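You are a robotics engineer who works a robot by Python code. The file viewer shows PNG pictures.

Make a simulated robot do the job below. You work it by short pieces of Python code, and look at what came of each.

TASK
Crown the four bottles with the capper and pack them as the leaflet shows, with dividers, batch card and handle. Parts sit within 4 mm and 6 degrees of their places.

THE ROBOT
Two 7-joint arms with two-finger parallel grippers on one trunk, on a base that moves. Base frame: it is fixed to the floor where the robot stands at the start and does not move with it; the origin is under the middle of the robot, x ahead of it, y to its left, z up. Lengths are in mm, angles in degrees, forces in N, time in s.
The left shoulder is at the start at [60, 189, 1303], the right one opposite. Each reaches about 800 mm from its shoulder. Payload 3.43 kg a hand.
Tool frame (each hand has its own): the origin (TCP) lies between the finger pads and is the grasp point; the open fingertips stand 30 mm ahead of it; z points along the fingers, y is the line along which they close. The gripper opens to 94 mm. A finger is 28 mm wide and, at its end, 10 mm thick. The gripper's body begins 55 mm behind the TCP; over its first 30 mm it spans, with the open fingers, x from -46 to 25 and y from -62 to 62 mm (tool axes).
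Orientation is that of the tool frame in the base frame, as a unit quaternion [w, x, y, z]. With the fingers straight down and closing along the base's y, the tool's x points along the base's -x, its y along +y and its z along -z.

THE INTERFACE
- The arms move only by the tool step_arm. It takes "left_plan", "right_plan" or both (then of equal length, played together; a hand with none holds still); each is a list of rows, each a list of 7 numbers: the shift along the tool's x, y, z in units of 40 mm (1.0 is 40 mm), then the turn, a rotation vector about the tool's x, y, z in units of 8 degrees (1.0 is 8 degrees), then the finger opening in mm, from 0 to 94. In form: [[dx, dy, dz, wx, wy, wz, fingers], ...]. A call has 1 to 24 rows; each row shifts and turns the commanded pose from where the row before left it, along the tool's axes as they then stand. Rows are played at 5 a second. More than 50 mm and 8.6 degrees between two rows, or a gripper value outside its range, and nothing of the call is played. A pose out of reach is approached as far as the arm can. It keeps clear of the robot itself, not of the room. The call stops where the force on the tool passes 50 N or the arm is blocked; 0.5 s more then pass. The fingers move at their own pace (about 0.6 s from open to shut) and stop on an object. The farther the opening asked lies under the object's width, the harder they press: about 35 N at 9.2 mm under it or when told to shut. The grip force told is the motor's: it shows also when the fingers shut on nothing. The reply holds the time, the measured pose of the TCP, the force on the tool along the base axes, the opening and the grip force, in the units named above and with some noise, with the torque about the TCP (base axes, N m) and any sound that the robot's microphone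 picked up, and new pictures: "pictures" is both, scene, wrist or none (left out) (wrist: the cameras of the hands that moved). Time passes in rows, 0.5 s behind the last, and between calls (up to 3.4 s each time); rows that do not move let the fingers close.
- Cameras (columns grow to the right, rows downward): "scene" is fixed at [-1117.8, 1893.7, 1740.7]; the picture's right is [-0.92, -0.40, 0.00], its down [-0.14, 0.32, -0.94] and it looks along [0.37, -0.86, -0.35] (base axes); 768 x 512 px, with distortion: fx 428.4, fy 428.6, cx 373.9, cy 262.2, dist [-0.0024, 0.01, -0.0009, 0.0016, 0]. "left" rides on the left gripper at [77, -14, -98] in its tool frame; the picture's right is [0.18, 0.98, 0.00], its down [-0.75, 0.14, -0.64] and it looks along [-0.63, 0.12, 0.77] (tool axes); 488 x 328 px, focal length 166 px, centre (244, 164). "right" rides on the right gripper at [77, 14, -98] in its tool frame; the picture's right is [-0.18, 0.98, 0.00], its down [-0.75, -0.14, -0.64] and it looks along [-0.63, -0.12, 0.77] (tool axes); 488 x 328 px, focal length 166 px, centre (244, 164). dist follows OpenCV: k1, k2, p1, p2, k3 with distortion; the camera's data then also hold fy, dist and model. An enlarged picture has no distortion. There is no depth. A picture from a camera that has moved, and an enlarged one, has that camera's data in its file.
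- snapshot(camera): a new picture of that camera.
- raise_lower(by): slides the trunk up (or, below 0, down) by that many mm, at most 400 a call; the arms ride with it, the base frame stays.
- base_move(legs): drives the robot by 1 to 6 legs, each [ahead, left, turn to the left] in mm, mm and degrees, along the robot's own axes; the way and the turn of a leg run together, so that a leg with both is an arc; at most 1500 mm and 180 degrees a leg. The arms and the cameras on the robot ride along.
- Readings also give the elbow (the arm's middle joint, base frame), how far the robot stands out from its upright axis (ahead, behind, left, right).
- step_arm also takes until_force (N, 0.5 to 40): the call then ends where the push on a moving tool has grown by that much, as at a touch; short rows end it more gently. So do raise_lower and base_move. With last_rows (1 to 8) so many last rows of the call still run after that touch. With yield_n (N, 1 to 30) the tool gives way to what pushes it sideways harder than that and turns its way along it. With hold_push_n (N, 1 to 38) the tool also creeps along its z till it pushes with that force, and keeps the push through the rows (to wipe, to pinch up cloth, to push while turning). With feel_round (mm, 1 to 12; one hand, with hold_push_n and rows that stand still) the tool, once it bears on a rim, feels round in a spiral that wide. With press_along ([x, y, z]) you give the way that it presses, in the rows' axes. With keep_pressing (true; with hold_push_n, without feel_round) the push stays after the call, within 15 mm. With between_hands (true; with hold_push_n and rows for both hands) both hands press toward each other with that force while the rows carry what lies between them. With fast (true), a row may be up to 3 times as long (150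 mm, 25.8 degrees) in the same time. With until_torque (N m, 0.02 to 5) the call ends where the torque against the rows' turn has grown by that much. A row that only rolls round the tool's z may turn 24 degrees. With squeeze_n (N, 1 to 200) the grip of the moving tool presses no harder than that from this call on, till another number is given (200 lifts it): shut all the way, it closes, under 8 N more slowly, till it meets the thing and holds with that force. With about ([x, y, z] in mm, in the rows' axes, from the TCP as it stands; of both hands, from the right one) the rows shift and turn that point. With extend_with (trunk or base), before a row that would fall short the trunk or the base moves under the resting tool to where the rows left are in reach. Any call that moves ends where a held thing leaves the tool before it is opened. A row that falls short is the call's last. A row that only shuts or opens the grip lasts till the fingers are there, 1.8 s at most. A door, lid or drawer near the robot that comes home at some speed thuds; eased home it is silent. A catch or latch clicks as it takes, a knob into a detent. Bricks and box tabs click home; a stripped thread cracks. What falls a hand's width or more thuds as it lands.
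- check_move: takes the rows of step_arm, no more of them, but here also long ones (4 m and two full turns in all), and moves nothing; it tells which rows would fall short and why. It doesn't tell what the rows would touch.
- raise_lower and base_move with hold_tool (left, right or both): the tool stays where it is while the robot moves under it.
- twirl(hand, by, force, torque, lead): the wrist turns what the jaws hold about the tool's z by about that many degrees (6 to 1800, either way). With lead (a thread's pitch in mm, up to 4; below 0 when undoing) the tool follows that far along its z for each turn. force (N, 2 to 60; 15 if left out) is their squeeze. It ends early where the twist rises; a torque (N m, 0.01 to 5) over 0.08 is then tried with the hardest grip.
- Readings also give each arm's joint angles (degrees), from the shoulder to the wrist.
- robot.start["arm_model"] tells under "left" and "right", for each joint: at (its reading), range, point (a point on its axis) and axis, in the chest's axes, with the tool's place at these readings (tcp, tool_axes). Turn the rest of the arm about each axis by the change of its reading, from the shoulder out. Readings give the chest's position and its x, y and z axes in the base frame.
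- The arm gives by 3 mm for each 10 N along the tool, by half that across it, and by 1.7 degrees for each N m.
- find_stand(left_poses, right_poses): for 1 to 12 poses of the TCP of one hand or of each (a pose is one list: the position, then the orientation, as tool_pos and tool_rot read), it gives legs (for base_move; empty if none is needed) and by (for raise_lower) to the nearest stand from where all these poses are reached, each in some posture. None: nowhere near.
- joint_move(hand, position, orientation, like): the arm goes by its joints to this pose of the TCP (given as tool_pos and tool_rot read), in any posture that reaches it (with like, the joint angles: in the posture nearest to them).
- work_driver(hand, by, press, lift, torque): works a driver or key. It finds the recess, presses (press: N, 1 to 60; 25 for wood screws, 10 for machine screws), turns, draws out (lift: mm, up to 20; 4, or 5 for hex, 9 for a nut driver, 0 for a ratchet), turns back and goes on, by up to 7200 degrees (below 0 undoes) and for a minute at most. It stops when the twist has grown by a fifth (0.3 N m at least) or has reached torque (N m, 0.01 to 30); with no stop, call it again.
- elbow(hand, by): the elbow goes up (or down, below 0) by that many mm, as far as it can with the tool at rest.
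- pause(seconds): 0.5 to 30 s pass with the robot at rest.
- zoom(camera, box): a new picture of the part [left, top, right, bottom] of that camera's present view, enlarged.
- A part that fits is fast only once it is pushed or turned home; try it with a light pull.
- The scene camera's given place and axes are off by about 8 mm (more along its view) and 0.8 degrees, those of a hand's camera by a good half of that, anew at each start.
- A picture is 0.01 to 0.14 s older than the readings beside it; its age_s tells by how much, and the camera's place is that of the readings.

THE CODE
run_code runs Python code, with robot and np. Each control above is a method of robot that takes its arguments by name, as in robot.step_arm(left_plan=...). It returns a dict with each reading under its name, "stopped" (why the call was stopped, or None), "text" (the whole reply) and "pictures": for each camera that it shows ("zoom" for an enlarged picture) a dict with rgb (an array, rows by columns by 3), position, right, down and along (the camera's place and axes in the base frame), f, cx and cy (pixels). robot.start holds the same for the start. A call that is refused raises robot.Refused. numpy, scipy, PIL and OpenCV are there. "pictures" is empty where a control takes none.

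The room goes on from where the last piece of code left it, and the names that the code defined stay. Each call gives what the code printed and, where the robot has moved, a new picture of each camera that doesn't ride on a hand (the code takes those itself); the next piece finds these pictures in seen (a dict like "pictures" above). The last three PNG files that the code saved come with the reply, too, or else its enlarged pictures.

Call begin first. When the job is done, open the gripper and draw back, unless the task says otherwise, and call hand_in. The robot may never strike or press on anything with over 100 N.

Request:
begin()

```text
The code runs in /workdir/runs/start0.
time: 0.0
left_tool_pos: [263.0, 321.2, 1243.8]
left_tool_rot: [0.0, 0.0, 1.0, 0.0]
left_force: [0.2, -0.8, -0.3]
left_torque: [0.0, 0.02, 0.04]
left_gripper_width: 94.0
left_grasp_force: 0.0
left_joint angles: [32.8, -6.7, 10.3, 131.8, 0.0, 44.5, -32.8]
left_elbow: [78.8, 203.6, 1615.3]
right_tool_pos: [347.7, -31.3, 1252.8]
right_tool_rot: [0.0, 0.001, 1.0, 0.0]
right_force: [0.0, 1.2, -0.6]
right_torque: [0.0, 0.0, -0.03]
right_gripper_width: 93.9
right_grasp_force: 0.1
right_joint angles: [-28.6, 8.1, 7.0, 114.5, 0.0, 50.5, 28.6]
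right_elbow: [145.5, -142.5, 1601.3]
trunk travel left (down, up): [-875.0, 115.0]
robot x, y, heading: [0.8, 1.4, -0.0]
stands out: [401.0, 230.0, 382.0, 277.0]
chest position: [1.6, 0.3, 1302.7]
chest axes: [[1.0, 0.0, -0.0006], [0.0, 1.0, -0.0006], [0.0006, 0.0006, 1.0]]
at 0 s; pictures: scene
```

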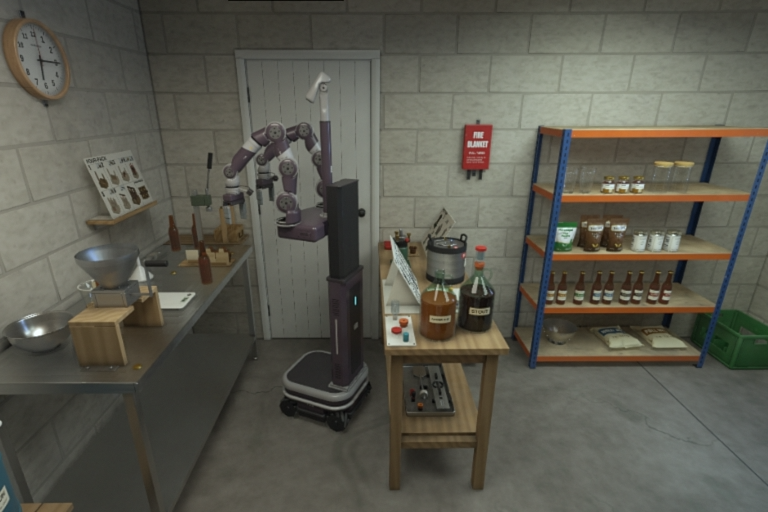

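```python
import numpy as np, cv2
from PIL import Image
print(robot.start.keys())
print(robot.start['arm_model'])
def save(p,name):
    Image.fromarray(p['rgb'].astype(np.uint8)).save(name)
z=robot.zoom(camera='scene',box=[60,130,280,320]); print(z['text']); save(z['pictures']['zoom'],'z1.png')
l=robot.snapshot(camera='left'); save(l['pictures']['left'],'l.png')
r=robot.snapshot(camera='right'); save(r['pictures']['right'],'r.png')
print({k:v for k,v in l['pictures']['left'].items() if k!='rgb'})
```

```text
dict_keys(['stopped', 'text', 'time', 'left_tool_pos', 'left_tool_rot', 'left_force', 'left_torque', 'left_gripper_width', 'left_grasp_force', 'left_joint angles', 'left_elbow', 'right_tool_pos', 'right_tool_rot', 'right_force', 'right_torque', 'right_gripper_width', 'right_grasp_force', 'right_joint angles', 'right_elbow', 'trunk travel left (down, up)', 'robot x, y, heading', 'stands out', 'chest position', 'chest axes', 'pictures', 'arm_model'])
{'left': {'at': [32.75, -6.73, 10.34, 131.84, -0.01, 44.54, -32.75], 'range': [[-129.0, 129.0], [-18.0, 155.0], [-26.0, 95.0], [2.0, 147.0], [-164.0, 164.0], [-115.0, 55.0], [-172.0, 172.0]], 'point': [[59.3, 188.0, -99.4], [59.2, 188.0, 0.6], [43.5, 177.8, 158.2], [80.9, 201.9, 314.5], [152.8, 248.1, 277.2], [261.3, 318.0, 146.2], [261.4, 318.0, 76.2]], 'axis': [[-0.0006, -0.0006, 1.0], [-0.541, 0.841, 0.0002], [-0.541, 0.841, 0.0002], [-0.541, 0.841, 0.0002], [-0.5904, -0.38, 0.7121], [-0.541, 0.8411, 0.0003], [-0.0006, -0.0007, 1.0]], 'slides': [False, False, False, False, False, False, False], 'tcp': [261.5, 318.1, -58.8], 'tool_axes': [[-1.0, 0.0001, -0.0006], [0.0001, 1.0, 0.0007], [0.0006, 0.0007, -1.0]]}, 'right': {'at': [-28.62, 8.06, 7.01, 114.47, 0.0, 50.47, 28.62], 'range': [[-129.0, 129.0], [-18.0, 155.0], [-26.0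, 95.0], [2.0, 147.0], [-164.0, 164.0], [-115.0, 55.0], [-172.0, 172.0]], 'point': [[59.3, -189.6, -99.7], [59.2, -189.7, 0.3], [78.6, -179.1, 157.5], [144.2, -143.4, 301.9], [222.2, -100.8, 273.6], [346.8, -32.8, 156.7], [346.8, -32.8, 86.7]], 'axis': [[0.0006, 0.0006, -1.0], [-0.479, 0.8778, 0.0003], [-0.479, 0.8778, 0.0003], [-0.479, 0.8778, 0.0003], [0.6774, 0.3698, -0.6359], [-0.479, 0.8778, 0.0003], [0.0006, 0.0006, -1.0]], 'slides': [False, False, False, False, False, False, False], 'tcp': [346.9, -32.7, -48.3], 'tool_axes': [[-1.0, 0.0, -0.0006], [0.0, 1.0, 0.0006], [0.0006, 0.0006, -1.0]]}}
2.69 times; it has an f, cx and cy of its own
{'position': array([ 184.8,  304.5, 1341.1]), 'right': array([-0.1823,  0.9832, -0.    ]), 'down': array([0.7543, 0.14  , 0.6414]), 'along': array([ 0.6307,  0.1169, -0.7672]), 'f': 166.0, 'cx': 244.0, 'cy': 164.0, 'age_s': 0.11}
at 0 s; pictures: z1.png, l.png, r.png
```

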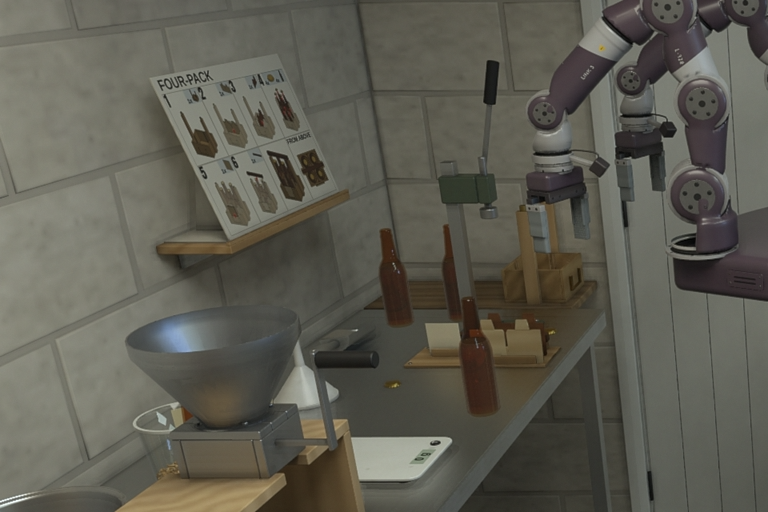

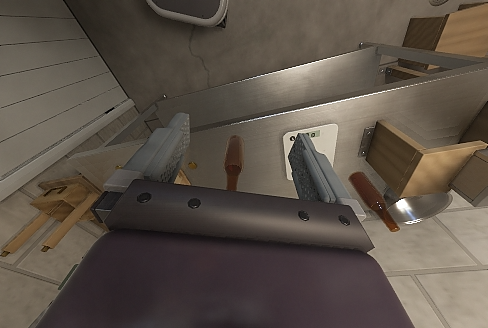

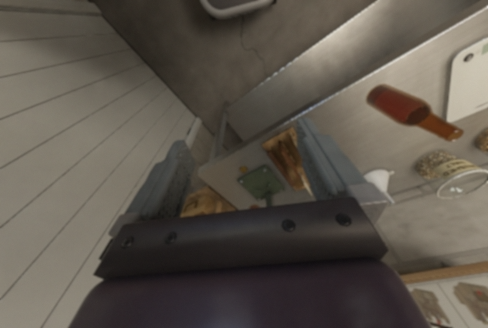

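```python
z=robot.zoom(camera='scene',box=[70,145,190,225]); print(z['text']); save(z['pictures']['zoom'],'z1.png')
z=robot.zoom(camera='scene',box=[150,205,270,295]); print(z['text']); save(z['pictures']['zoom'],'z2.png')
z=robot.zoom(camera='scene',box=[160,145,280,235]); print(z['text']); save(z['pictures']['zoom'],'z3.png')
```

```text
6.39 times; it has an f, cx and cy of its own
5.68 times; it has an f, cx and cy of its own
5.69 times; it has an f, cx and cy of its own
at 0 s; pictures: z1.png, z2.png, z3.png
```

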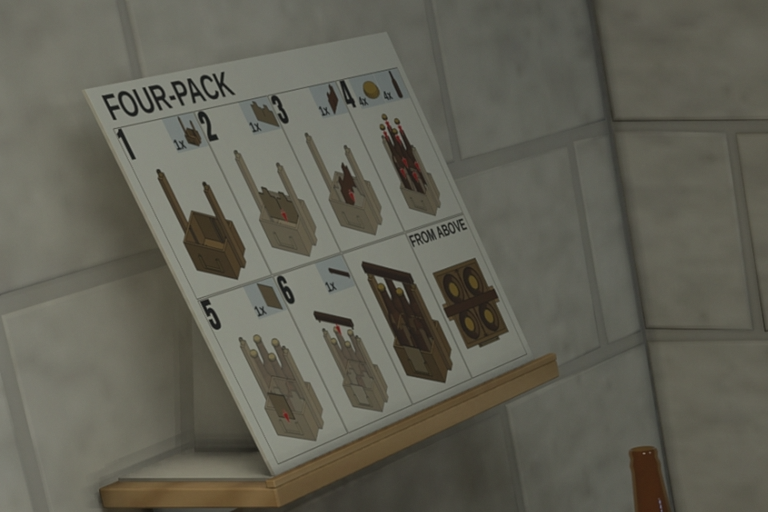

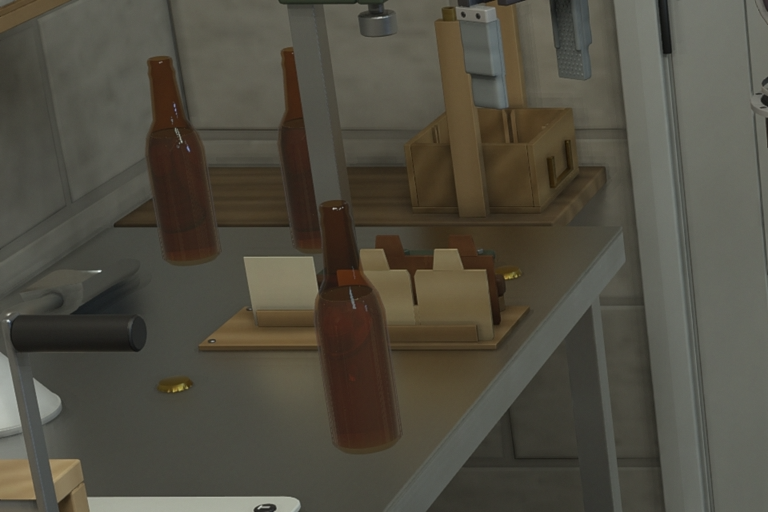

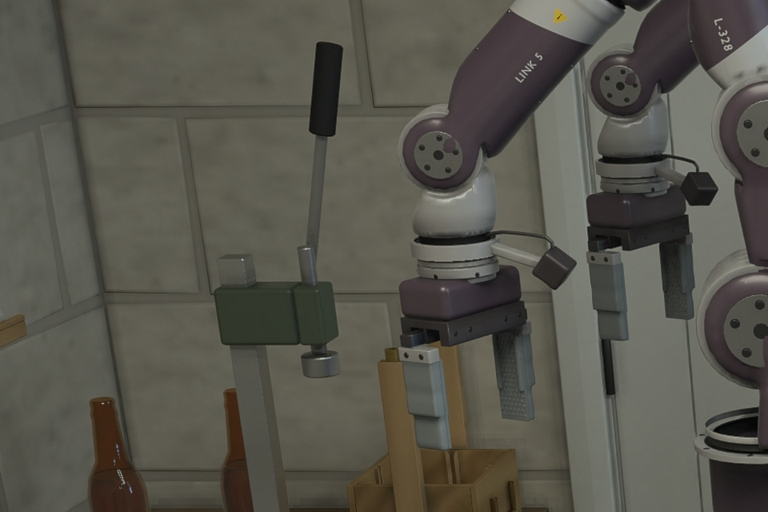

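```python
import time
from scipy.spatial.transform import Rotation as Rot
np.set_printoptions(precision=2,suppress=True,linewidth=150)
S={'last':robot.start}
GR={'left':94.0,'right':94.0}
def q2R(q): return Rot.from_quat([q[1],q[2],q[3],q[0]]).as_matrix()
def R2q(R):
    q=Rot.from_matrix(R).as_quat(); return [float(q[3]),float(q[0]),float(q[1]),float(q[2])]
def upd(r):
    if 'left_tool_pos' in r or 'right_tool_pos' in r:
        d=dict(S['last']); d.update(r); S['last']=d
    return r
def pose(h):
    r=S['last']; return np.array(r[h+'_tool_pos'],float), q2R(r[h+'_tool_rot'])
def rows_to(p0,R0,p1,R1,g,step=45.,ang=8.,n=None):
    p1=np.array(p1,float)
    rv=Rot.from_matrix(R0.T@R1).as_rotvec()
    if n is None:
        n=int(max(1,np.ceil(np.linalg.norm(p1-p0)/step),np.ceil(np.degrees(np.linalg.norm(rv))/ang)))
    rows=[];R=R0.copy();d=(p1-p0)/n
    for i in range(n):
        rows.append([float(x) for x in list(R.T@d/40)+list(np.degrees(rv/n)/8)+[g]])
        R=R@Rot.from_rotvec(rv/n).as_matrix()
    return rows
def st(h=None):
    r=S['last']
    for hh in ([h] if h else ['left','right']):
        p,R=pose(hh)
        print(hh,'p',p,'z',R[:,2],'x',R[:,0],'F',np.array(r[hh+'_force']),'T',np.array(r[hh+'_torque']),'w',r[hh+'_gripper_width'],'gf',r[hh+'_grasp_force'],'\n   J',r[hh+'_joint angles'],'elb',r[hh+'_elbow'])
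def Rzx(z,x):
    z=np.array(z,float);z/=np.linalg.norm(z);x=np.array(x,float);x=x-z*(x@z);x/=np.linalg.norm(x)
    return np.column_stack([x,np.cross(z,x),z])
print(robot.start['text'])
r=robot.pause(seconds=0.5); print(r['text']); print(r.keys())
```

```text
time: 0.0
left_tool_pos: [263.0, 321.2, 1243.8]
left_tool_rot: [0.0, 0.0, 1.0, 0.0]
left_force: [0.2, -0.8, -0.3]
left_torque: [0.0, 0.02, 0.04]
left_gripper_width: 94.0
left_grasp_force: 0.0
left_joint angles: [32.8, -6.7, 10.3, 131.8, 0.0, 44.5, -32.8]
left_elbow: [78.8, 203.6, 1615.3]
right_tool_pos: [347.7, -31.3, 1252.8]
right_tool_rot: [0.0, 0.001, 1.0, 0.0]
right_force: [0.0, 1.2, -0.6]
right_torque: [0.0, 0.0, -0.03]
right_gripper_width: 93.9
right_grasp_force: 0.1
right_joint angles: [-28.6, 8.1, 7.0, 114.5, 0.0, 50.5, 28.6]
right_elbow: [145.5, -142.5, 1601.3]
trunk travel left (down, up): [-875.0, 115.0]
robot x, y, heading: [0.8, 1.4, -0.0]
stands out: [401.0, 230.0, 382.0, 277.0]
chest position: [1.6, 0.3, 1302.7]
chest axes: [[1.0, 0.0, -0.0006], [0.0, 1.0, -0.0006], [0.0006, 0.0006, 1.0]]
time: 0.5
left_tool_pos: [262.8, 321.7, 1244.1]
left_tool_rot: [-0.001, 0.0, 1.0, 0.0]
left_force: [0.9, 0.2, -0.4]
left_mean force: [0.13, 0.12, -0.06]
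left_torque: [0.01, -0.03, 0.0]
left_gripper_width: 94.0
left_grasp_force: 0.0
left_joint angles: [32.9, -6.7, 10.3, 131.8, 0.0, 44.6, -32.9]
left_elbow: [78.8, 203.6, 1615.3]
right_tool_pos: [347.7, -31.2, 1252.9]
right_tool_rot: [-0.001, 0.001, 1.0, -0.001]
right_force: [0.6, -0.1, -0.5]
right_mean force: [-0.04, -0.28, -0.02]
right_torque: [0.01, 0.02, 0.01]
right_gripper_width: 93.9
right_grasp_force: 0.0
right_joint angles: [-28.6, 8.1, 7.0, 114.4, 0.0, 50.5, 28.6]
right_elbow: [145.5, -142.5, 1601.3]
trunk travel left (down, up): [-875.0, 115.0]
robot x, y, heading: [0.8, 1.4, -0.0]
stands out: [401.0, 230.0, 382.0, 277.0]
chest position: [1.6, 0.4, 1302.7]
chest axes: [[1.0, 0.0, -0.0006], [0.0, 1.0, -0.0007], [0.0006, 0.0007, 1.0]]
dict_keys(['stopped', 'text', 'time', 'left_tool_pos', 'left_tool_rot', 'left_force', 'left_mean force', 'left_torque', 'left_gripper_width', 'left_grasp_force', 'left_joint angles', 'left_elbow', 'right_tool_pos', 'right_tool_rot', 'right_force', 'right_mean force', 'right_torque', 'right_gripper_width', 'right_grasp_force', 'right_joint angles', 'right_elbow', 'trunk travel left (down, up)', 'robot x, y, heading', 'stands out', 'chest position', 'chest axes', 'pictures'])
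at 1 s; pictures: scene
```

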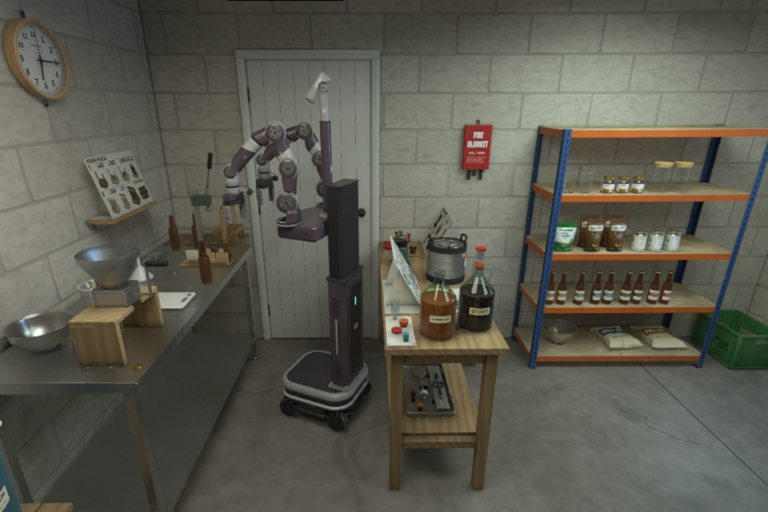

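```python
def ray(p,u,v):
    x=(u-p['cx'])/p['f']; y=(v-p['cy'])/p.get('fy',p['f'])
    if p.get('dist') is not None:
        K=np.array([[p['f'],0,p['cx']],[0,p.get('fy',p['f']),p['cy']],[0,0,1]])
        x,y=cv2.undistortPoints(np.array([[[u,v]]],float),K,np.array(p['dist'],float))[0,0]
    d=np.array(p['along'])+x*np.array(p['right'])+y*np.array(p['down'])
    return np.array(p['position'],float),d/np.linalg.norm(d)
def onz(p,u,v,z):
    o,d=ray(p,u,v); return o+d*(z-o[2])/d[2]
def onplane(p,u,v,p0,n):
    o,d=ray(p,u,v); n=np.array(n,float); return o+d*((np.array(p0)-o)@n)/(d@n)
def proj(p,X):
    X=np.array(X,float)-np.array(p['position']); z=X@np.array(p['along'])
    return np.stack([p['cx']+p['f']*(X@np.array(p['right']))/z, p['cy']+p.get('fy',p['f'])*(X@np.array(p['down']))/z],-1)
def tri(*obs):
    A=np.zeros((3,3));b=np.zeros(3);rs=[]
    for p,u,v in obs:
        o,d=ray(p,u,v);M=np.eye(3)-np.outer(d,d);A+=M;b+=M@o;rs.append((o,d))
    X=np.linalg.solve(A,b)
    return X,[round(float(np.linalg.norm(np.cross(X-o,d))),1) for o,d in rs]
sc=seen['scene']; print({k:v for k,v in sc.items() if k!='rgb'})
L=l['pictures']['left'];Rr=r0=robot.snapshot(camera='right')['pictures']['right']
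print('bottle top',tri((sc,201.5,241),(L,231,192),(Rr,460,134)))
print('bottle base',tri((sc,207,281),(L,235,140),(Rr,377,96)))
zz=robot.zoom(camera='left',box=[0,80,250,260])['pictures']['zoom']
save(zz,'z1.png')
zz=robot.zoom(camera='left',box=[240,80,488,260])['pictures']['zoom']
save(zz,'z2.png')
zz=robot.zoom(camera='right',box=[170,100,340,230])['pictures']['zoom']
save(zz,'z3.png')
print({k:v for k,v in zz.items() if k!='rgb'},zz['rgb'].shape)
```

```text
{'position': array([-1117.8,  1893.7,  1740.7]), 'right': array([-0.92, -0.4 ,  0.  ]), 'down': array([-0.14,  0.32, -0.94]), 'along': array([ 0.37, -0.86, -0.35]), 'f': 428.4, 'cx': 373.9, 'cy': 262.2, 'fy': 428.6, 'dist': array([-0.  ,  0.01, -0.  ,  0.  ,  0.  ]), 'model': 'radial', 'age_s': 0.122}
bottle top (array([ 500.06,  340.99, 1079.22]), [10.8, 12.1, 6.4])
bottle base (array([501.15, 336.68, 852.06]), [17.3, 14.0, 3.4])
{'position': array([ 272.1,  -17.3, 1351.5]), 'right': array([ 0.18,  0.98, -0.  ]), 'down': array([ 0.76, -0.14,  0.64]), 'along': array([ 0.63, -0.12, -0.77]), 'f': 418.7, 'cx': 216.2, 'cy': 161.5, 'age_s': 0.097} (328, 488, 3)
at 1 s; pictures: z1.png, z2.png, z3.png
```

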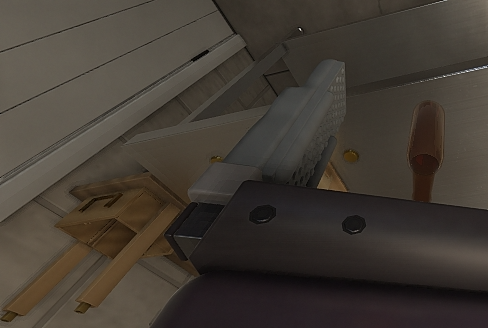

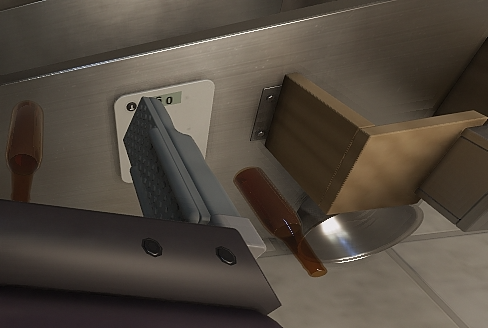

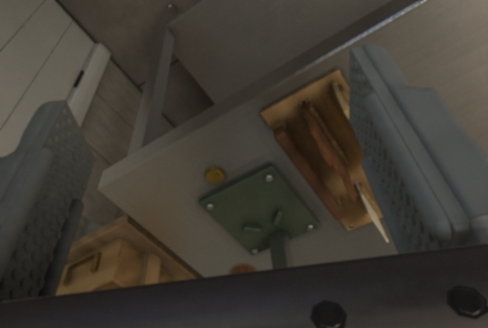

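```python
AM=robot.start['arm_model']
def fk(h,J,full=False):
    m=AM[h]; R=np.eye(3); t=np.zeros(3); pts=[]
    for i in range(7):
        a=np.array(m['axis'][i]);a=a/np.linalg.norm(a);p=np.array(m['point'][i])
        pts.append(R@p+t)
        Ri=Rot.from_rotvec(a*np.radians(J[i]-m['at'][i])).as_matrix()
        t=t+R@(p-Ri@p); R=R@Ri
    P=R@np.array(m['tcp'])+t; A=R@np.array(m['tool_axes']).T
    return (P,A,np.array(pts)) if full else (P,A)
def move(h,p1=None,R1=None,g=None,step=45.,ang=8.,n=None,hold=0,verbose=True,**kw):
    p0,R0=pose(h)
    if p1 is None:p1=p0
    if R1 is None:R1=R0
    if g is None:g=GR[h]
    GR[h]=g
    rows=rows_to(p0,R0,p1,R1,g,step,ang,n)+[[0,0,0,0,0,0,g]]*hold
    for i in range(0,len(rows),24):
        r=upd(robot.step_arm(**{h+'_plan':rows[i:i+24]},**kw))
        if r['stopped']:
            print('STOPPED',r['stopped']);break
    p,R=pose(h)
    if verbose:
        print(h,'at',p,'err',p-np.array(p1),'ang %.1f'%np.degrees(Rot.from_matrix(R.T@R1).magnitude()),'F',r[h+'_force'],'w',r[h+'_gripper_width'],'J',r[h+'_joint angles'])
    return r
def chk(h,p1,R1,g=None):
    p0,R0=pose(h)
    rows=rows_to(p0,R0,p1,R1,GR[h],n=12)
    print(robot.check_move(**{h+'_plan':rows})['text'])
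upd(r)
p,R=pose('left')
move('left',p+[0,0,60],R@Rot.from_euler('z',-90,degrees=True).as_matrix())
R1=Rzx([0,0,-1],[1,0,0])
r=move('left',[263,321,1304],R1)
print(r['text'])
chk('left',[350,250,1380],Rzx([1,-0.3,-0.4],[0,0,1]))
```

```text
left at [ 264.4  320.2 1292.2] err [  1.6  -1.5 -11.9] ang 15.1 F [0.4, 0.6, 0.5] w 94.0 J [32.8, -9.5, 6.4, 127.9, 0.1, 55.3, 42.0]
left at [ 263.3  319.1 1297.3] err [ 0.3 -1.9 -6.7] ang 44.8 F [0.0, -0.8, -1.2] w 94.0 J [32.4, -10.1, 6.8, 127.9, -0.4, 55.3, 102.8]
time: 5.3
left_tool_pos: [263.3, 319.1, 1297.3]
left_tool_rot: [-0.002, 0.924, -0.381, -0.002]
left_force: [0.0, -0.8, -1.2]
left_torque: [-0.01, 0.04, 0.02]
left_gripper_width: 94.0
left_grasp_force: 0.0
left_joint angles: [32.4, -10.1, 6.8, 127.9, -0.4, 55.3, 102.8]
left_elbow: [57.3, 185.9, 1628.3]
left hand out of reach, approached as far as the arm can: row 9 (row 9: joint 6 at its end (1 is at the shoulder); short by 3.0 mm and 8.0 degrees)
right_tool_pos: [347.8, -31.6, 1252.6]
right_tool_rot: [-0.001, 0.001, 1.0, -0.001]
right_force: [-0.1, -0.3, 0.0]
right_torque: [0.02, -0.01, 0.0]
right_gripper_width: 93.9
right_grasp_force: 0.0
right_joint angles: [-28.6, 8.5, 7.7, 114.9, 0.0, 49.0, 28.6]
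right_elbow: [150.2, -139.4, 1610.6]
left joints allow a turn about the tool's z of: [270.0, -70.0]
trunk travel left (down, up): [-879.0, 111.0]
robot x, y, heading: [0.8, 1.4, -0.0]
stands out: [402.0, 230.0, 374.0, 277.0]
chest position: [0.5, 0.8, 1310.9]
chest axes: [[1.0, 0.0, -0.0006], [0.0, 1.0, -0.0006], [0.0006, 0.0006, 1.0]]
left hand would fall short: row 11, 12 (row 11: joint 2, 4, 6 at its end (1 is at the shoulder); short by 9.0 mm and 5.0 degrees; the last pose is in reach with the trunk moved by -100.0 mm; with extend_with the robot looks for a place from which the rows are in reach)
at 5 s; pictures: scene
```

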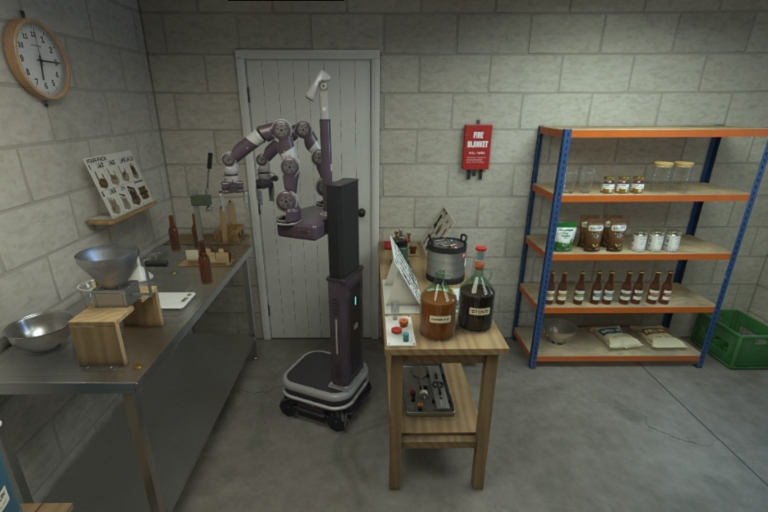

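```python
chk('left',[430,290,1330],Rzx([1,-0.2,-0.45],[0,0,1]))
r=move('left',[430,290,1330],Rzx([1,-0.2,-0.45],[0,0,1]))
PIC={}
def snap(cam,name=None,box=None,up=2,show=True):
    if box is None: p=robot.snapshot(camera=cam)['pictures'][cam]
    else: p=robot.zoom(camera=cam,box=box)['pictures']['zoom']
    if name:
        PIC[name]=p
        if show:
            im=Image.fromarray(p['rgb'].astype(np.uint8))
            if cam!='scene' and up!=1: im=im.resize((im.width*up,im.height*up),Image.BICUBIC)
            im.save(name+'.png')
    return p
snap('left','a1');
```

```text
every row is in reach
left at [ 427.   288.4 1331. ] err [-3.  -1.6  1. ] ang 0.4 F [0.3, 0.2, 0.3] w 94.0 J [37.1, -7.7, 20.5, 133.3, 112.4, 48.0, 34.2]
at 9 s; pictures: scene, a1.png
```

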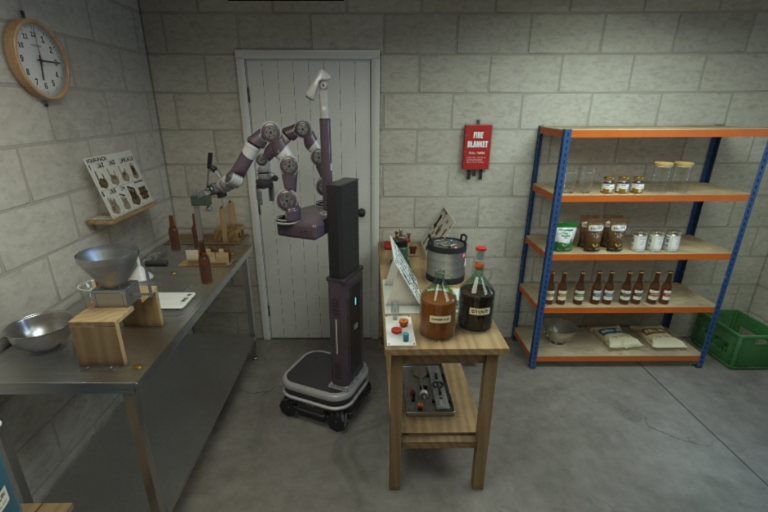

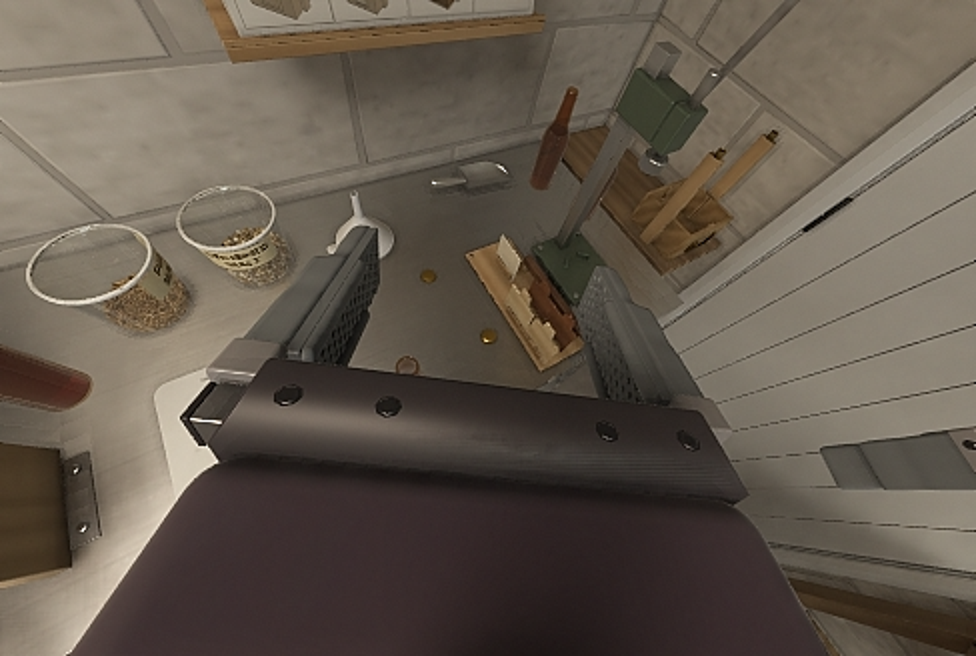

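```python
snap('left','a2',[200,100,330,200]);
snap('left','a3',[260,10,420,150]);
r=move('left',[520,230,1400],Rzx([1,-0.05,0.35],[0,0,1]))
snap('left','a4');
```

```text
left at [ 458.6  269.5 1353.6] err [-61.4  39.5 -46.4] ang 28.9 F [-0.4, 0.2, -0.9] w 94.0 J [28.6, -14.2, 34.0, 126.7, 134.0, 55.4, 22.7]
at 10 s; pictures: scene, a2.png, a3.png, a4.png
```

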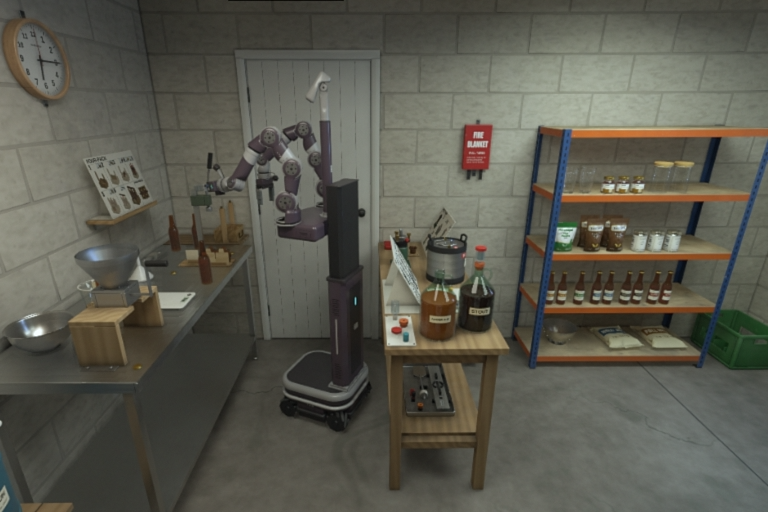

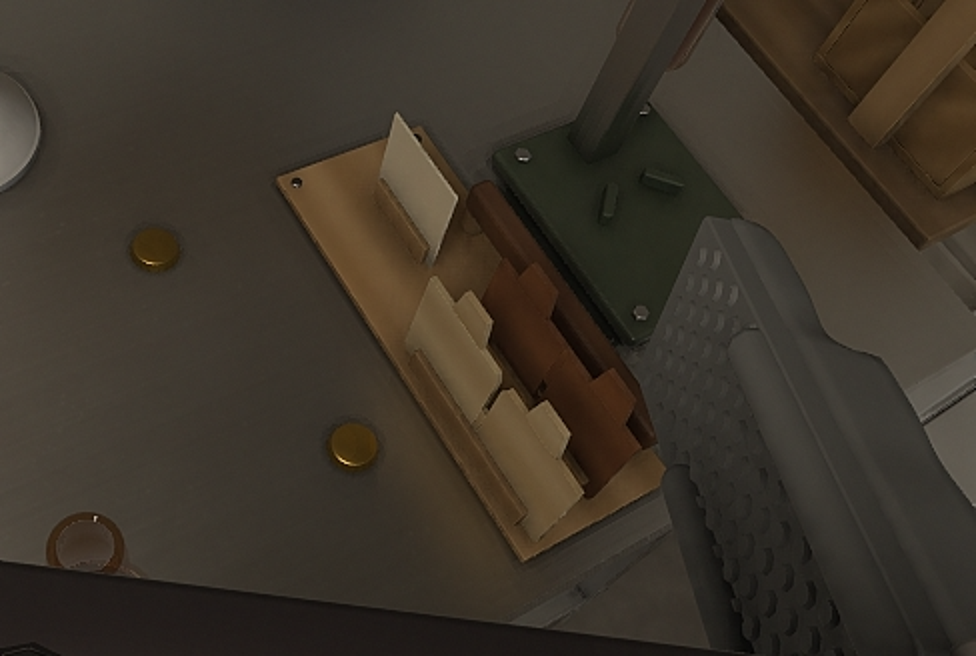

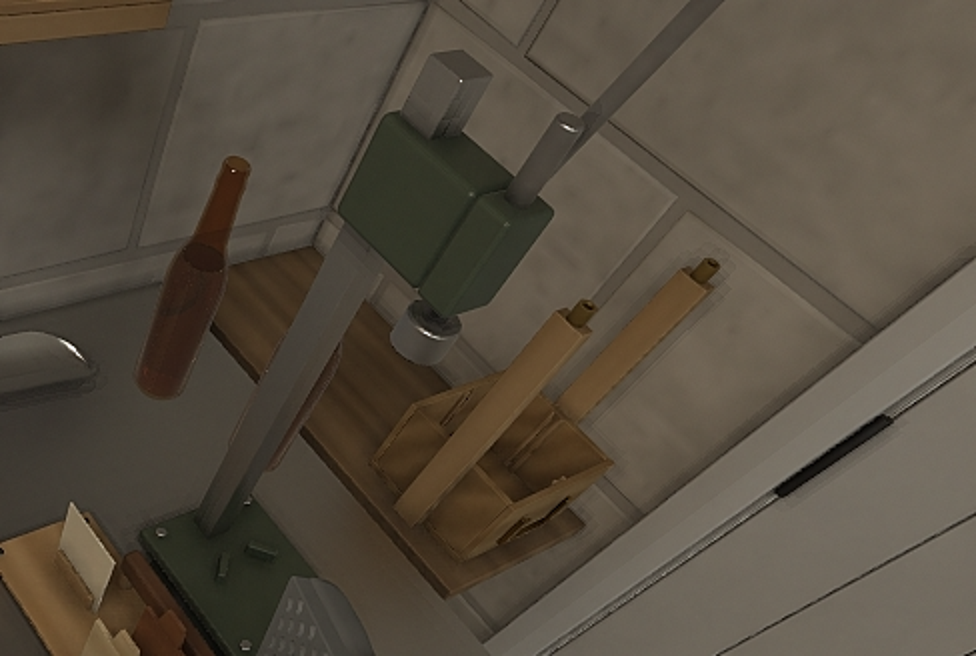

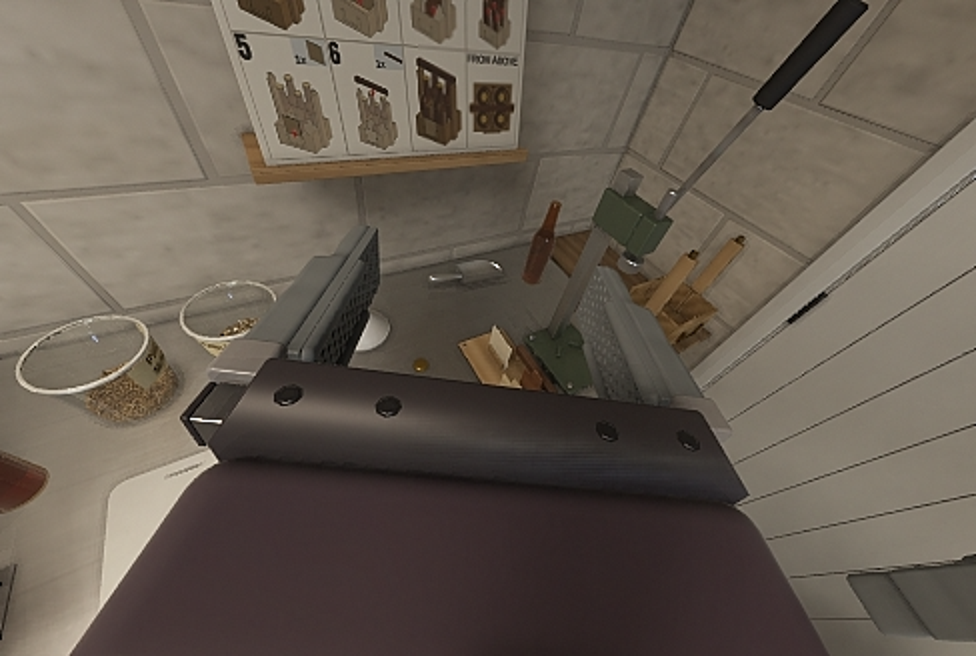

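```python
from scipy.optimize import least_squares
def chest():
    r=S['last']; return np.array(r['chest position'],float), np.array(r['chest axes'],float).T
def fkw(h,J,ch=None):
    c,A=ch if ch is not None else chest(); P,R,pts=fk(h,J,True); return c+A@P, A@R, pts@A.T+c
def ik(h,p,R,J0=None,ch=None,w=0.02,marg=3):
    lo=np.array([a for a,b in AM[h]['range']])+marg;hi=np.array([b for a,b in AM[h]['range']])-marg
    if J0 is None:J0=S['last'][h+'_joint angles']
    J0=np.clip(np.array(J0,float),lo+.1,hi-.1)
    def f(J):
        P,A,_=fkw(h,J,ch)
        return np.r_[P-p,Rot.from_matrix(A.T@R).as_rotvec()*300,w*(J-J0)]
    s=least_squares(f,J0,bounds=(lo,hi),max_nfev=60)
    return s.x,np.linalg.norm(s.fun[:3]),np.degrees(np.linalg.norm(s.fun[3:6])/300)
for h in ['left','right']:
    P,A,_=fkw(h,S['last'][h+'_joint angles']); print(P-pose(h)[0],np.degrees(Rot.from_matrix(A.T@pose(h)[1]).magnitude()))
tp=np.array([620,200,1400.]);tR=Rzx([1,-0.05,0.35],[0,0,1])
J,e,ea=ik('left',tp,tR,[10,0,20,120,0,-70,150]);print(J,e,ea)
print('leaflet corners', tri((sc,83,159),(PIC['a4'],110,0))[0], tri((sc,113,219),(PIC['a4'],133,83)), tri((sc,152,201),(PIC['a4'],259,75)))
print('lever top',tri((sc,211,153),(PIC['a4'],427,1)),'lever grip bottom',tri((sc,210,168),(PIC['a4'],382,53)))
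```

```text
[ 0.17 -2.2   0.67] 0.17773239304542304
[-1.62 -1.51 -0.17] 0.1372137183812728
[ -3.73 -15.    92.    45.35   9.6  -50.93 169.  ] 22.346222403155107 8.206061096208158
leaflet corners [ 972.59  536.85 1416.44] (array([ 895.22,  515.47, 1190.6 ]), [6.2, 6.2]) (array([1116.46,   97.53, 1175.72]), [8.9, 8.9])
lever top (array([ 776.85,  -90.97, 1462.56]), [10.9, 10.9]) lever grip bottom (array([1228.16, -516.29, 1295.28]), [2.5, 2.5])
at 10 s; pictures: none, as the robot has not moved
```

```python
a1,a4=PIC['a1'],PIC['a4']
print(a4['position'],a4['along']); st()
print('shelf left',tri((a1,116,31),(a4,128,91),(sc,110,227)))
print('shelf right',tri((a1,272,13),(a4,263,80),(sc,157,204)))
print('capper col top',tri((a1,332,23),(a4,315,86),(sc,196,185)))
print('bottle far',tri((a1,286,45),(a4,277,102),(sc,171,215)))
def iks(h,p,R,n=30,ch=None,show=True):
    out=[]
    rng=np.random.default_rng(0)
    lo=np.array([a for a,b in AM[h]['range']]);hi=np.array([b for a,b in AM[h]['range']])
    for i in range(n):
        J,e,ea=ik(h,np.array(p,float),R,rng.uniform(lo,hi),ch,w=0.002)
        if e<1.5 and ea<0.5: out.append(J)
    if show:
        for J in out[:8]: print(np.round(J), 'elbow',np.round(fkw(h,J,ch)[2][3]))
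        print(len(out),'solutions')
    return out
o=iks('left',[640,250,1450],Rzx([1,-0.0,0.0],[0,0,1]),15)
```

```text
[ 377.8  293.1 1443.5] [ 0.63 -0.2  -0.75]
left p [ 458.6  269.5 1353.6] z [ 0.98 -0.14 -0.16] x [ 0.16 -0.04  0.99] F [-0.4  0.2 -0.9] T [ 0.01 -0.02  0.  ] w 94.0 gf 0.0 
   J [28.6, -14.2, 34.0, 126.7, 134.0, 55.4, 22.7] elb [99.2, 211.7, 1593.3]
right p [ 349.4  -31.1 1252.6] z [-0. -0. -1.] x [-1.  0.  0.] F [-0.9 -0.1  0. ] T [0.02 0.   0.01] w 93.9 gf 0.1 
   J [-28.6, 15.6, -7.4, 122.3, 0.0, 49.6, 28.6] elb [148.3, -142.1, 1605.7]
shelf left (array([ 899.52,  537.82, 1157.22]), [2.2, 1.6, 3.6])
shelf right (array([1113.29,   71.38, 1157.23]), [5.2, 7.6, 3.7])
capper col top (array([ 823.4 ,   13.  , 1275.76]), [6.0, 9.6, 15.6])
bottle far (array([1115.38,  -24.51, 1062.23]), [5.8, 7.9, 10.4])
[  9.  -4.  48.  74. 161.  30.  17.] elbow [ 184.  209. 1549.]
[   9.   -1.   42.   79.  -18.  -32. -164.] elbow [ 187.  209. 1556.]
[   9.   -9.   60.   64.  -21.  -26. -161.] elbow [ 178.  208. 1532.]
[   9.   18.    4.  105.  -15.  -38. -168.] elbow [ 202.  212. 1586.]
[   9.   29.  -17.  116.  -15.  -39. -168.] elbow [ 203.  212. 1588.]
[   9.   -6.   53.   70.  -20.  -28. -162.] elbow [ 182.  208. 1542.]
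[  9.  -8.  57.  67. 159.  27.  19.] elbow [ 180.  208. 1537.]
7 solutions
at 10 s; pictures: none, as the robot has not moved
```

```python
tR=Rzx([0.95,0.3,0.05],[0,0,1]);tp=[660,250,1430]
chk('left',tp,tR)
r=move('left',tp,tR)
snap('left','a5');
```

```text
left hand would fall short: row 5, 6, 7, 8, 9, 10, 11, 12 (row 5: joint 5 at its end (1 is at the shoulder); short by 4.0 mm and 1.0 degrees; another posture of the arm reaches the last pose; with extend_with the robot looks for a place from which the rows are in reach)
left at [ 540.   262.1 1383.3] err [-120.    12.1  -46.7] ang 17.2 F [0.6, 0.4, 0.2] w 94.0 J [13.1, -16.7, 49.0, 103.3, 163.6, 42.5, 10.4]
at 11 s; pictures: scene, a5.png
```

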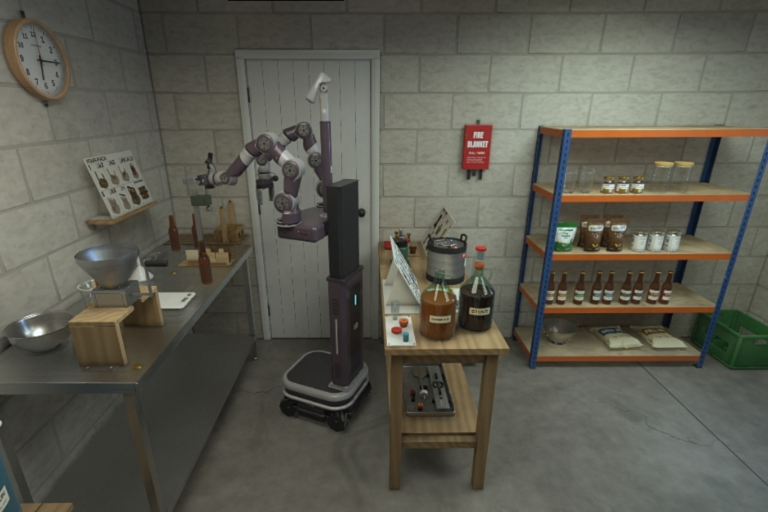

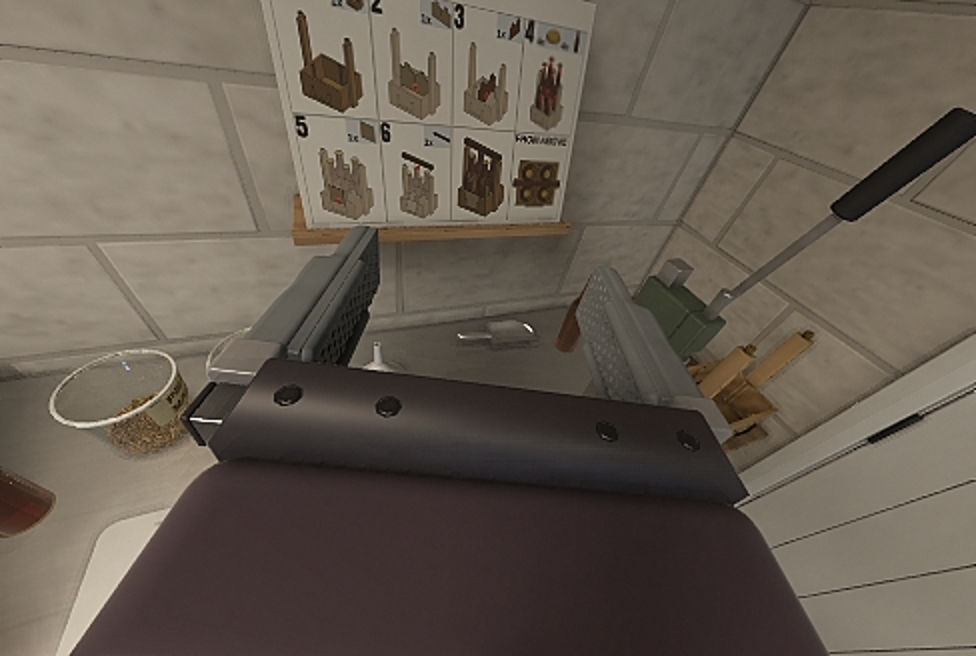

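```python
p,R=pose('left')
tR=Rzx([0.99,0.0,0.05],[0,0,1]);tp=[700,270,1420]
chk('left',tp,tR)
r=move('left',tp,tR)
snap('left','a5');
```

```text
every row is in reach
left at [ 702.9  270.2 1421.2] err [2.9 0.2 1.2] ang 0.2 F [0.1, -0.3, 0.2] w 94.0 J [10.5, 13.2, 43.7, 62.4, 161.0, 33.6, 16.4]
at 13 s; pictures: scene, a5.png
```

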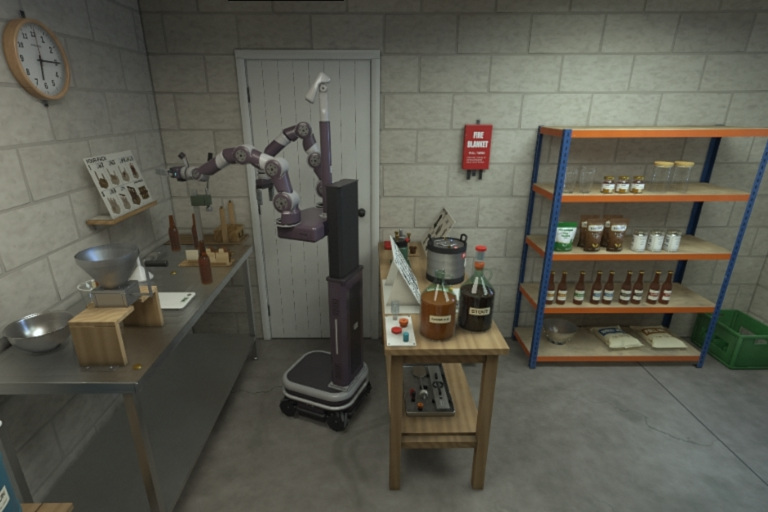

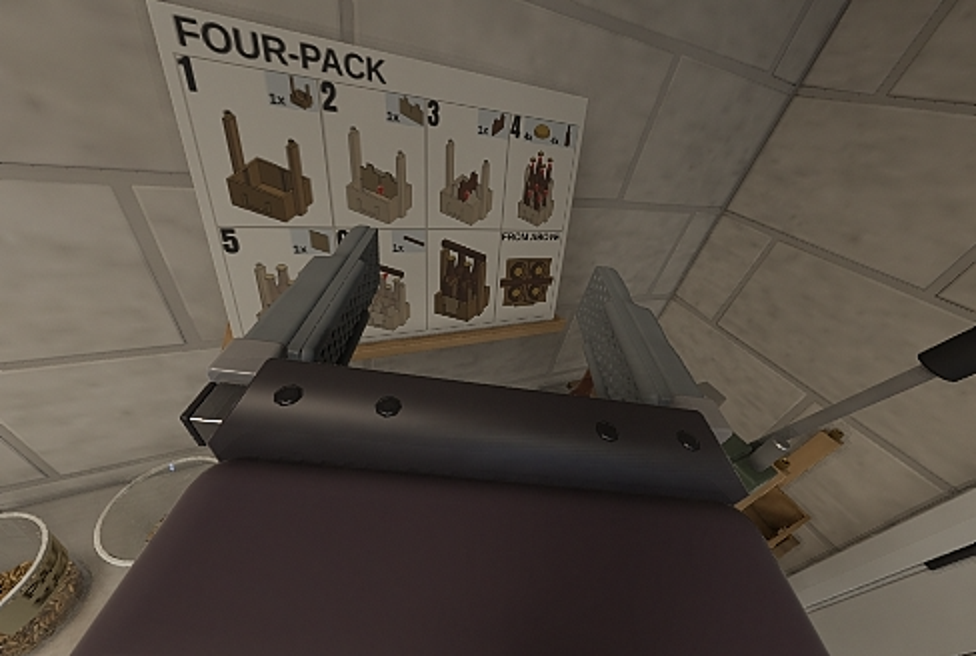

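```python
def bright(name,gain=None,up=2):
    a=PIC[name]['rgb'].astype(np.float32)
    if gain is None: gain=235/np.percentile(a,99)
    im=Image.fromarray(np.clip(a*gain,0,255).astype(np.uint8)); im=im.resize((im.width*up,im.height*up),Image.BICUBIC); im.save(name+'.png')
def zs(cam,name,box,up=2):
    snap(cam,name,box,show=False); bright(name,up=up if cam!='scene' else 1); return PIC[name]
zs('left','b1',[95,35,215,116]);
zs('left','b2',[195,48,295,116]);
zs('left','b3',[200,110,290,170]);
```

```text
at 13 s; pictures: b1.png, b2.png, b3.png
```

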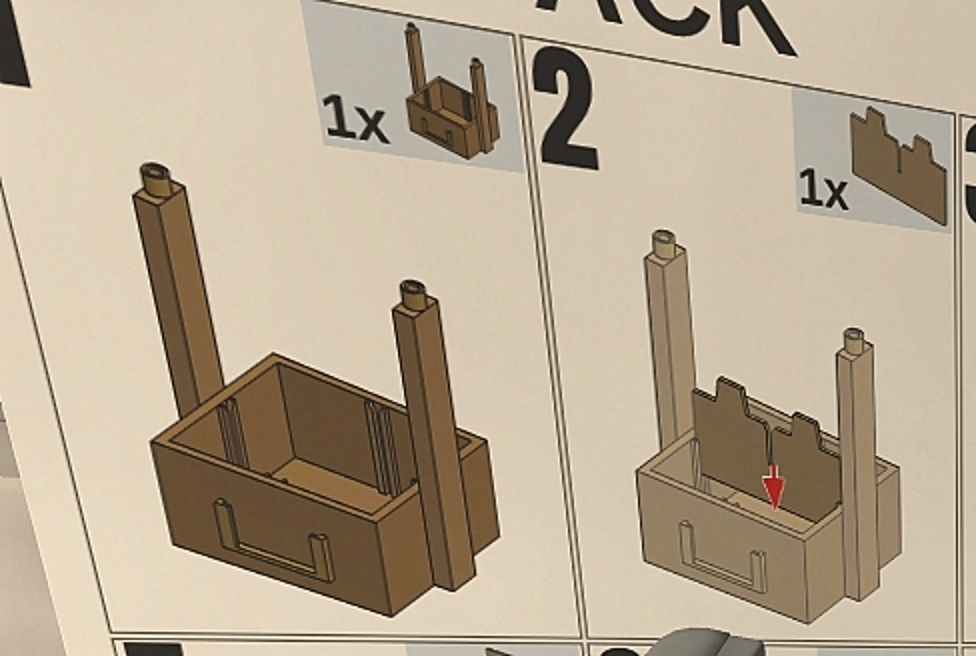

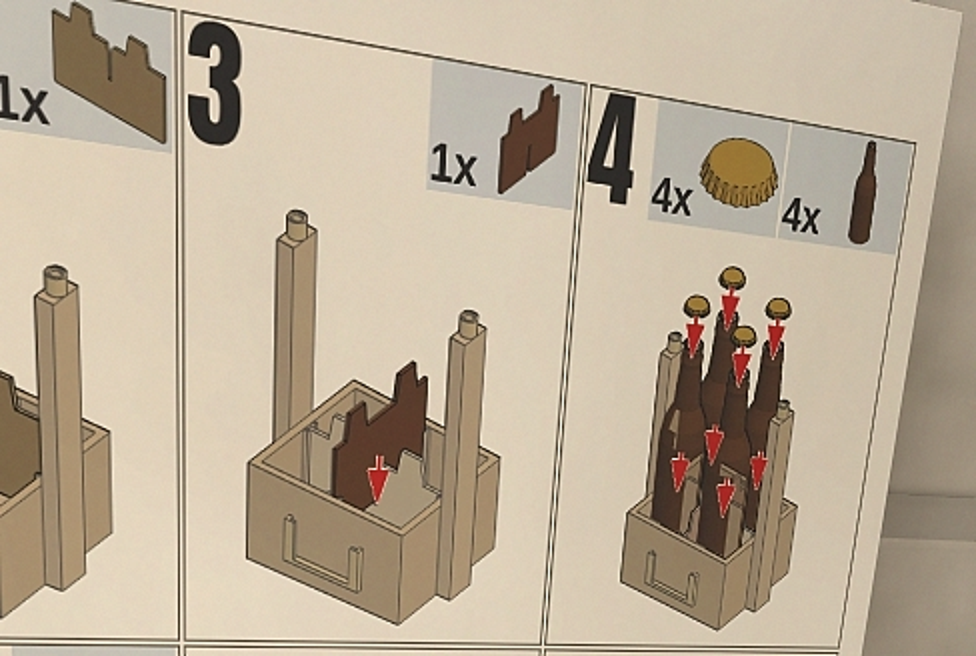

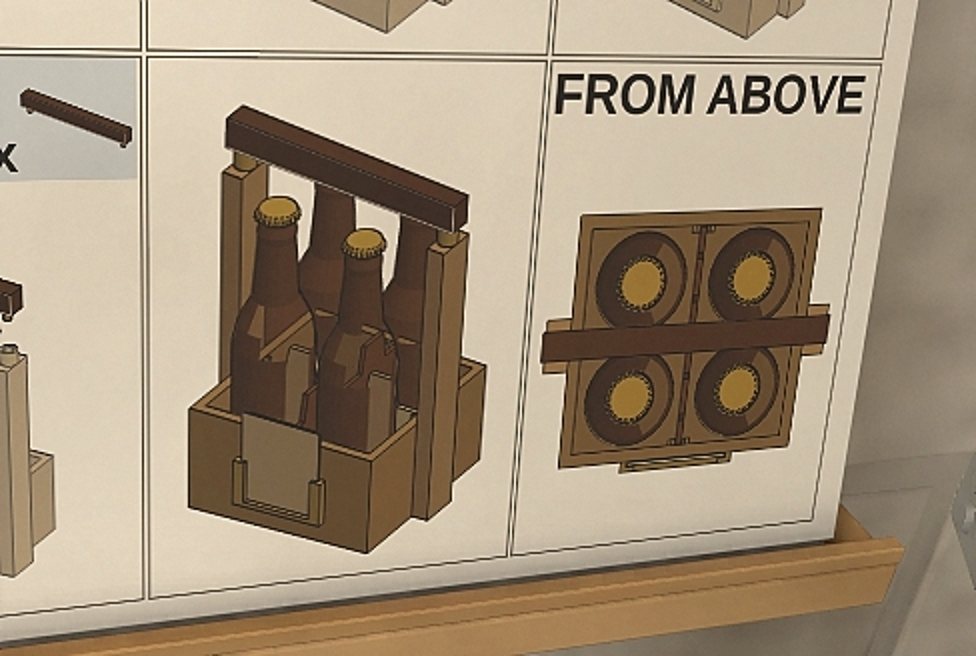

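```python
p,R=pose('left')
r=move('left',[690,370,1370],R)
snap('left','a6');
```

```text
left at [ 688.4  367.4 1372.8] err [-1.6 -2.6  2.8] ang 0.2 F [-0.7, 0.3, -1.0] w 94.0 J [22.8, 20.9, 43.1, 60.6, 145.7, 43.1, 27.4]
at 15 s; pictures: scene, a6.png
```

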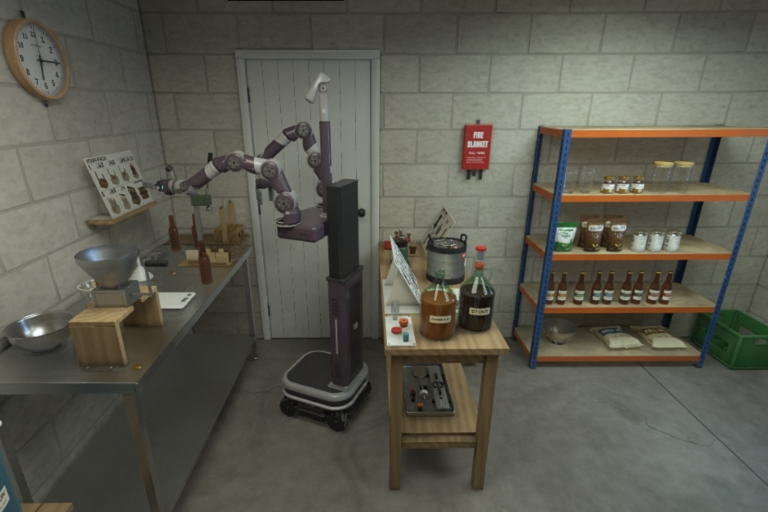

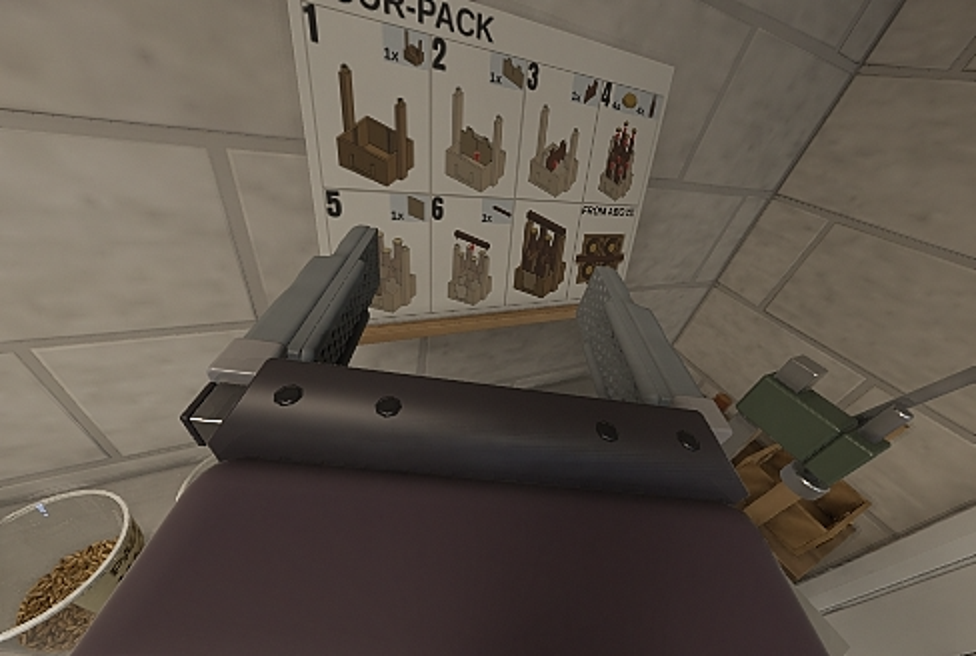

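```python
p,R=pose('left')
r=move('left',[670,430,1360],R)
zs('left','b1',[190,85,300,160]);
zs('left','b2',[185,25,285,95]);
```

```text
left at [ 669.3  429.9 1359. ] err [-0.7 -0.1 -1. ] ang 0.2 F [0.0, -0.6, 0.4] w 94.0 J [30.9, 25.3, 40.9, 58.8, 136.2, 47.7, 34.4]
at 16 s; pictures: scene, b1.png, b2.png
```

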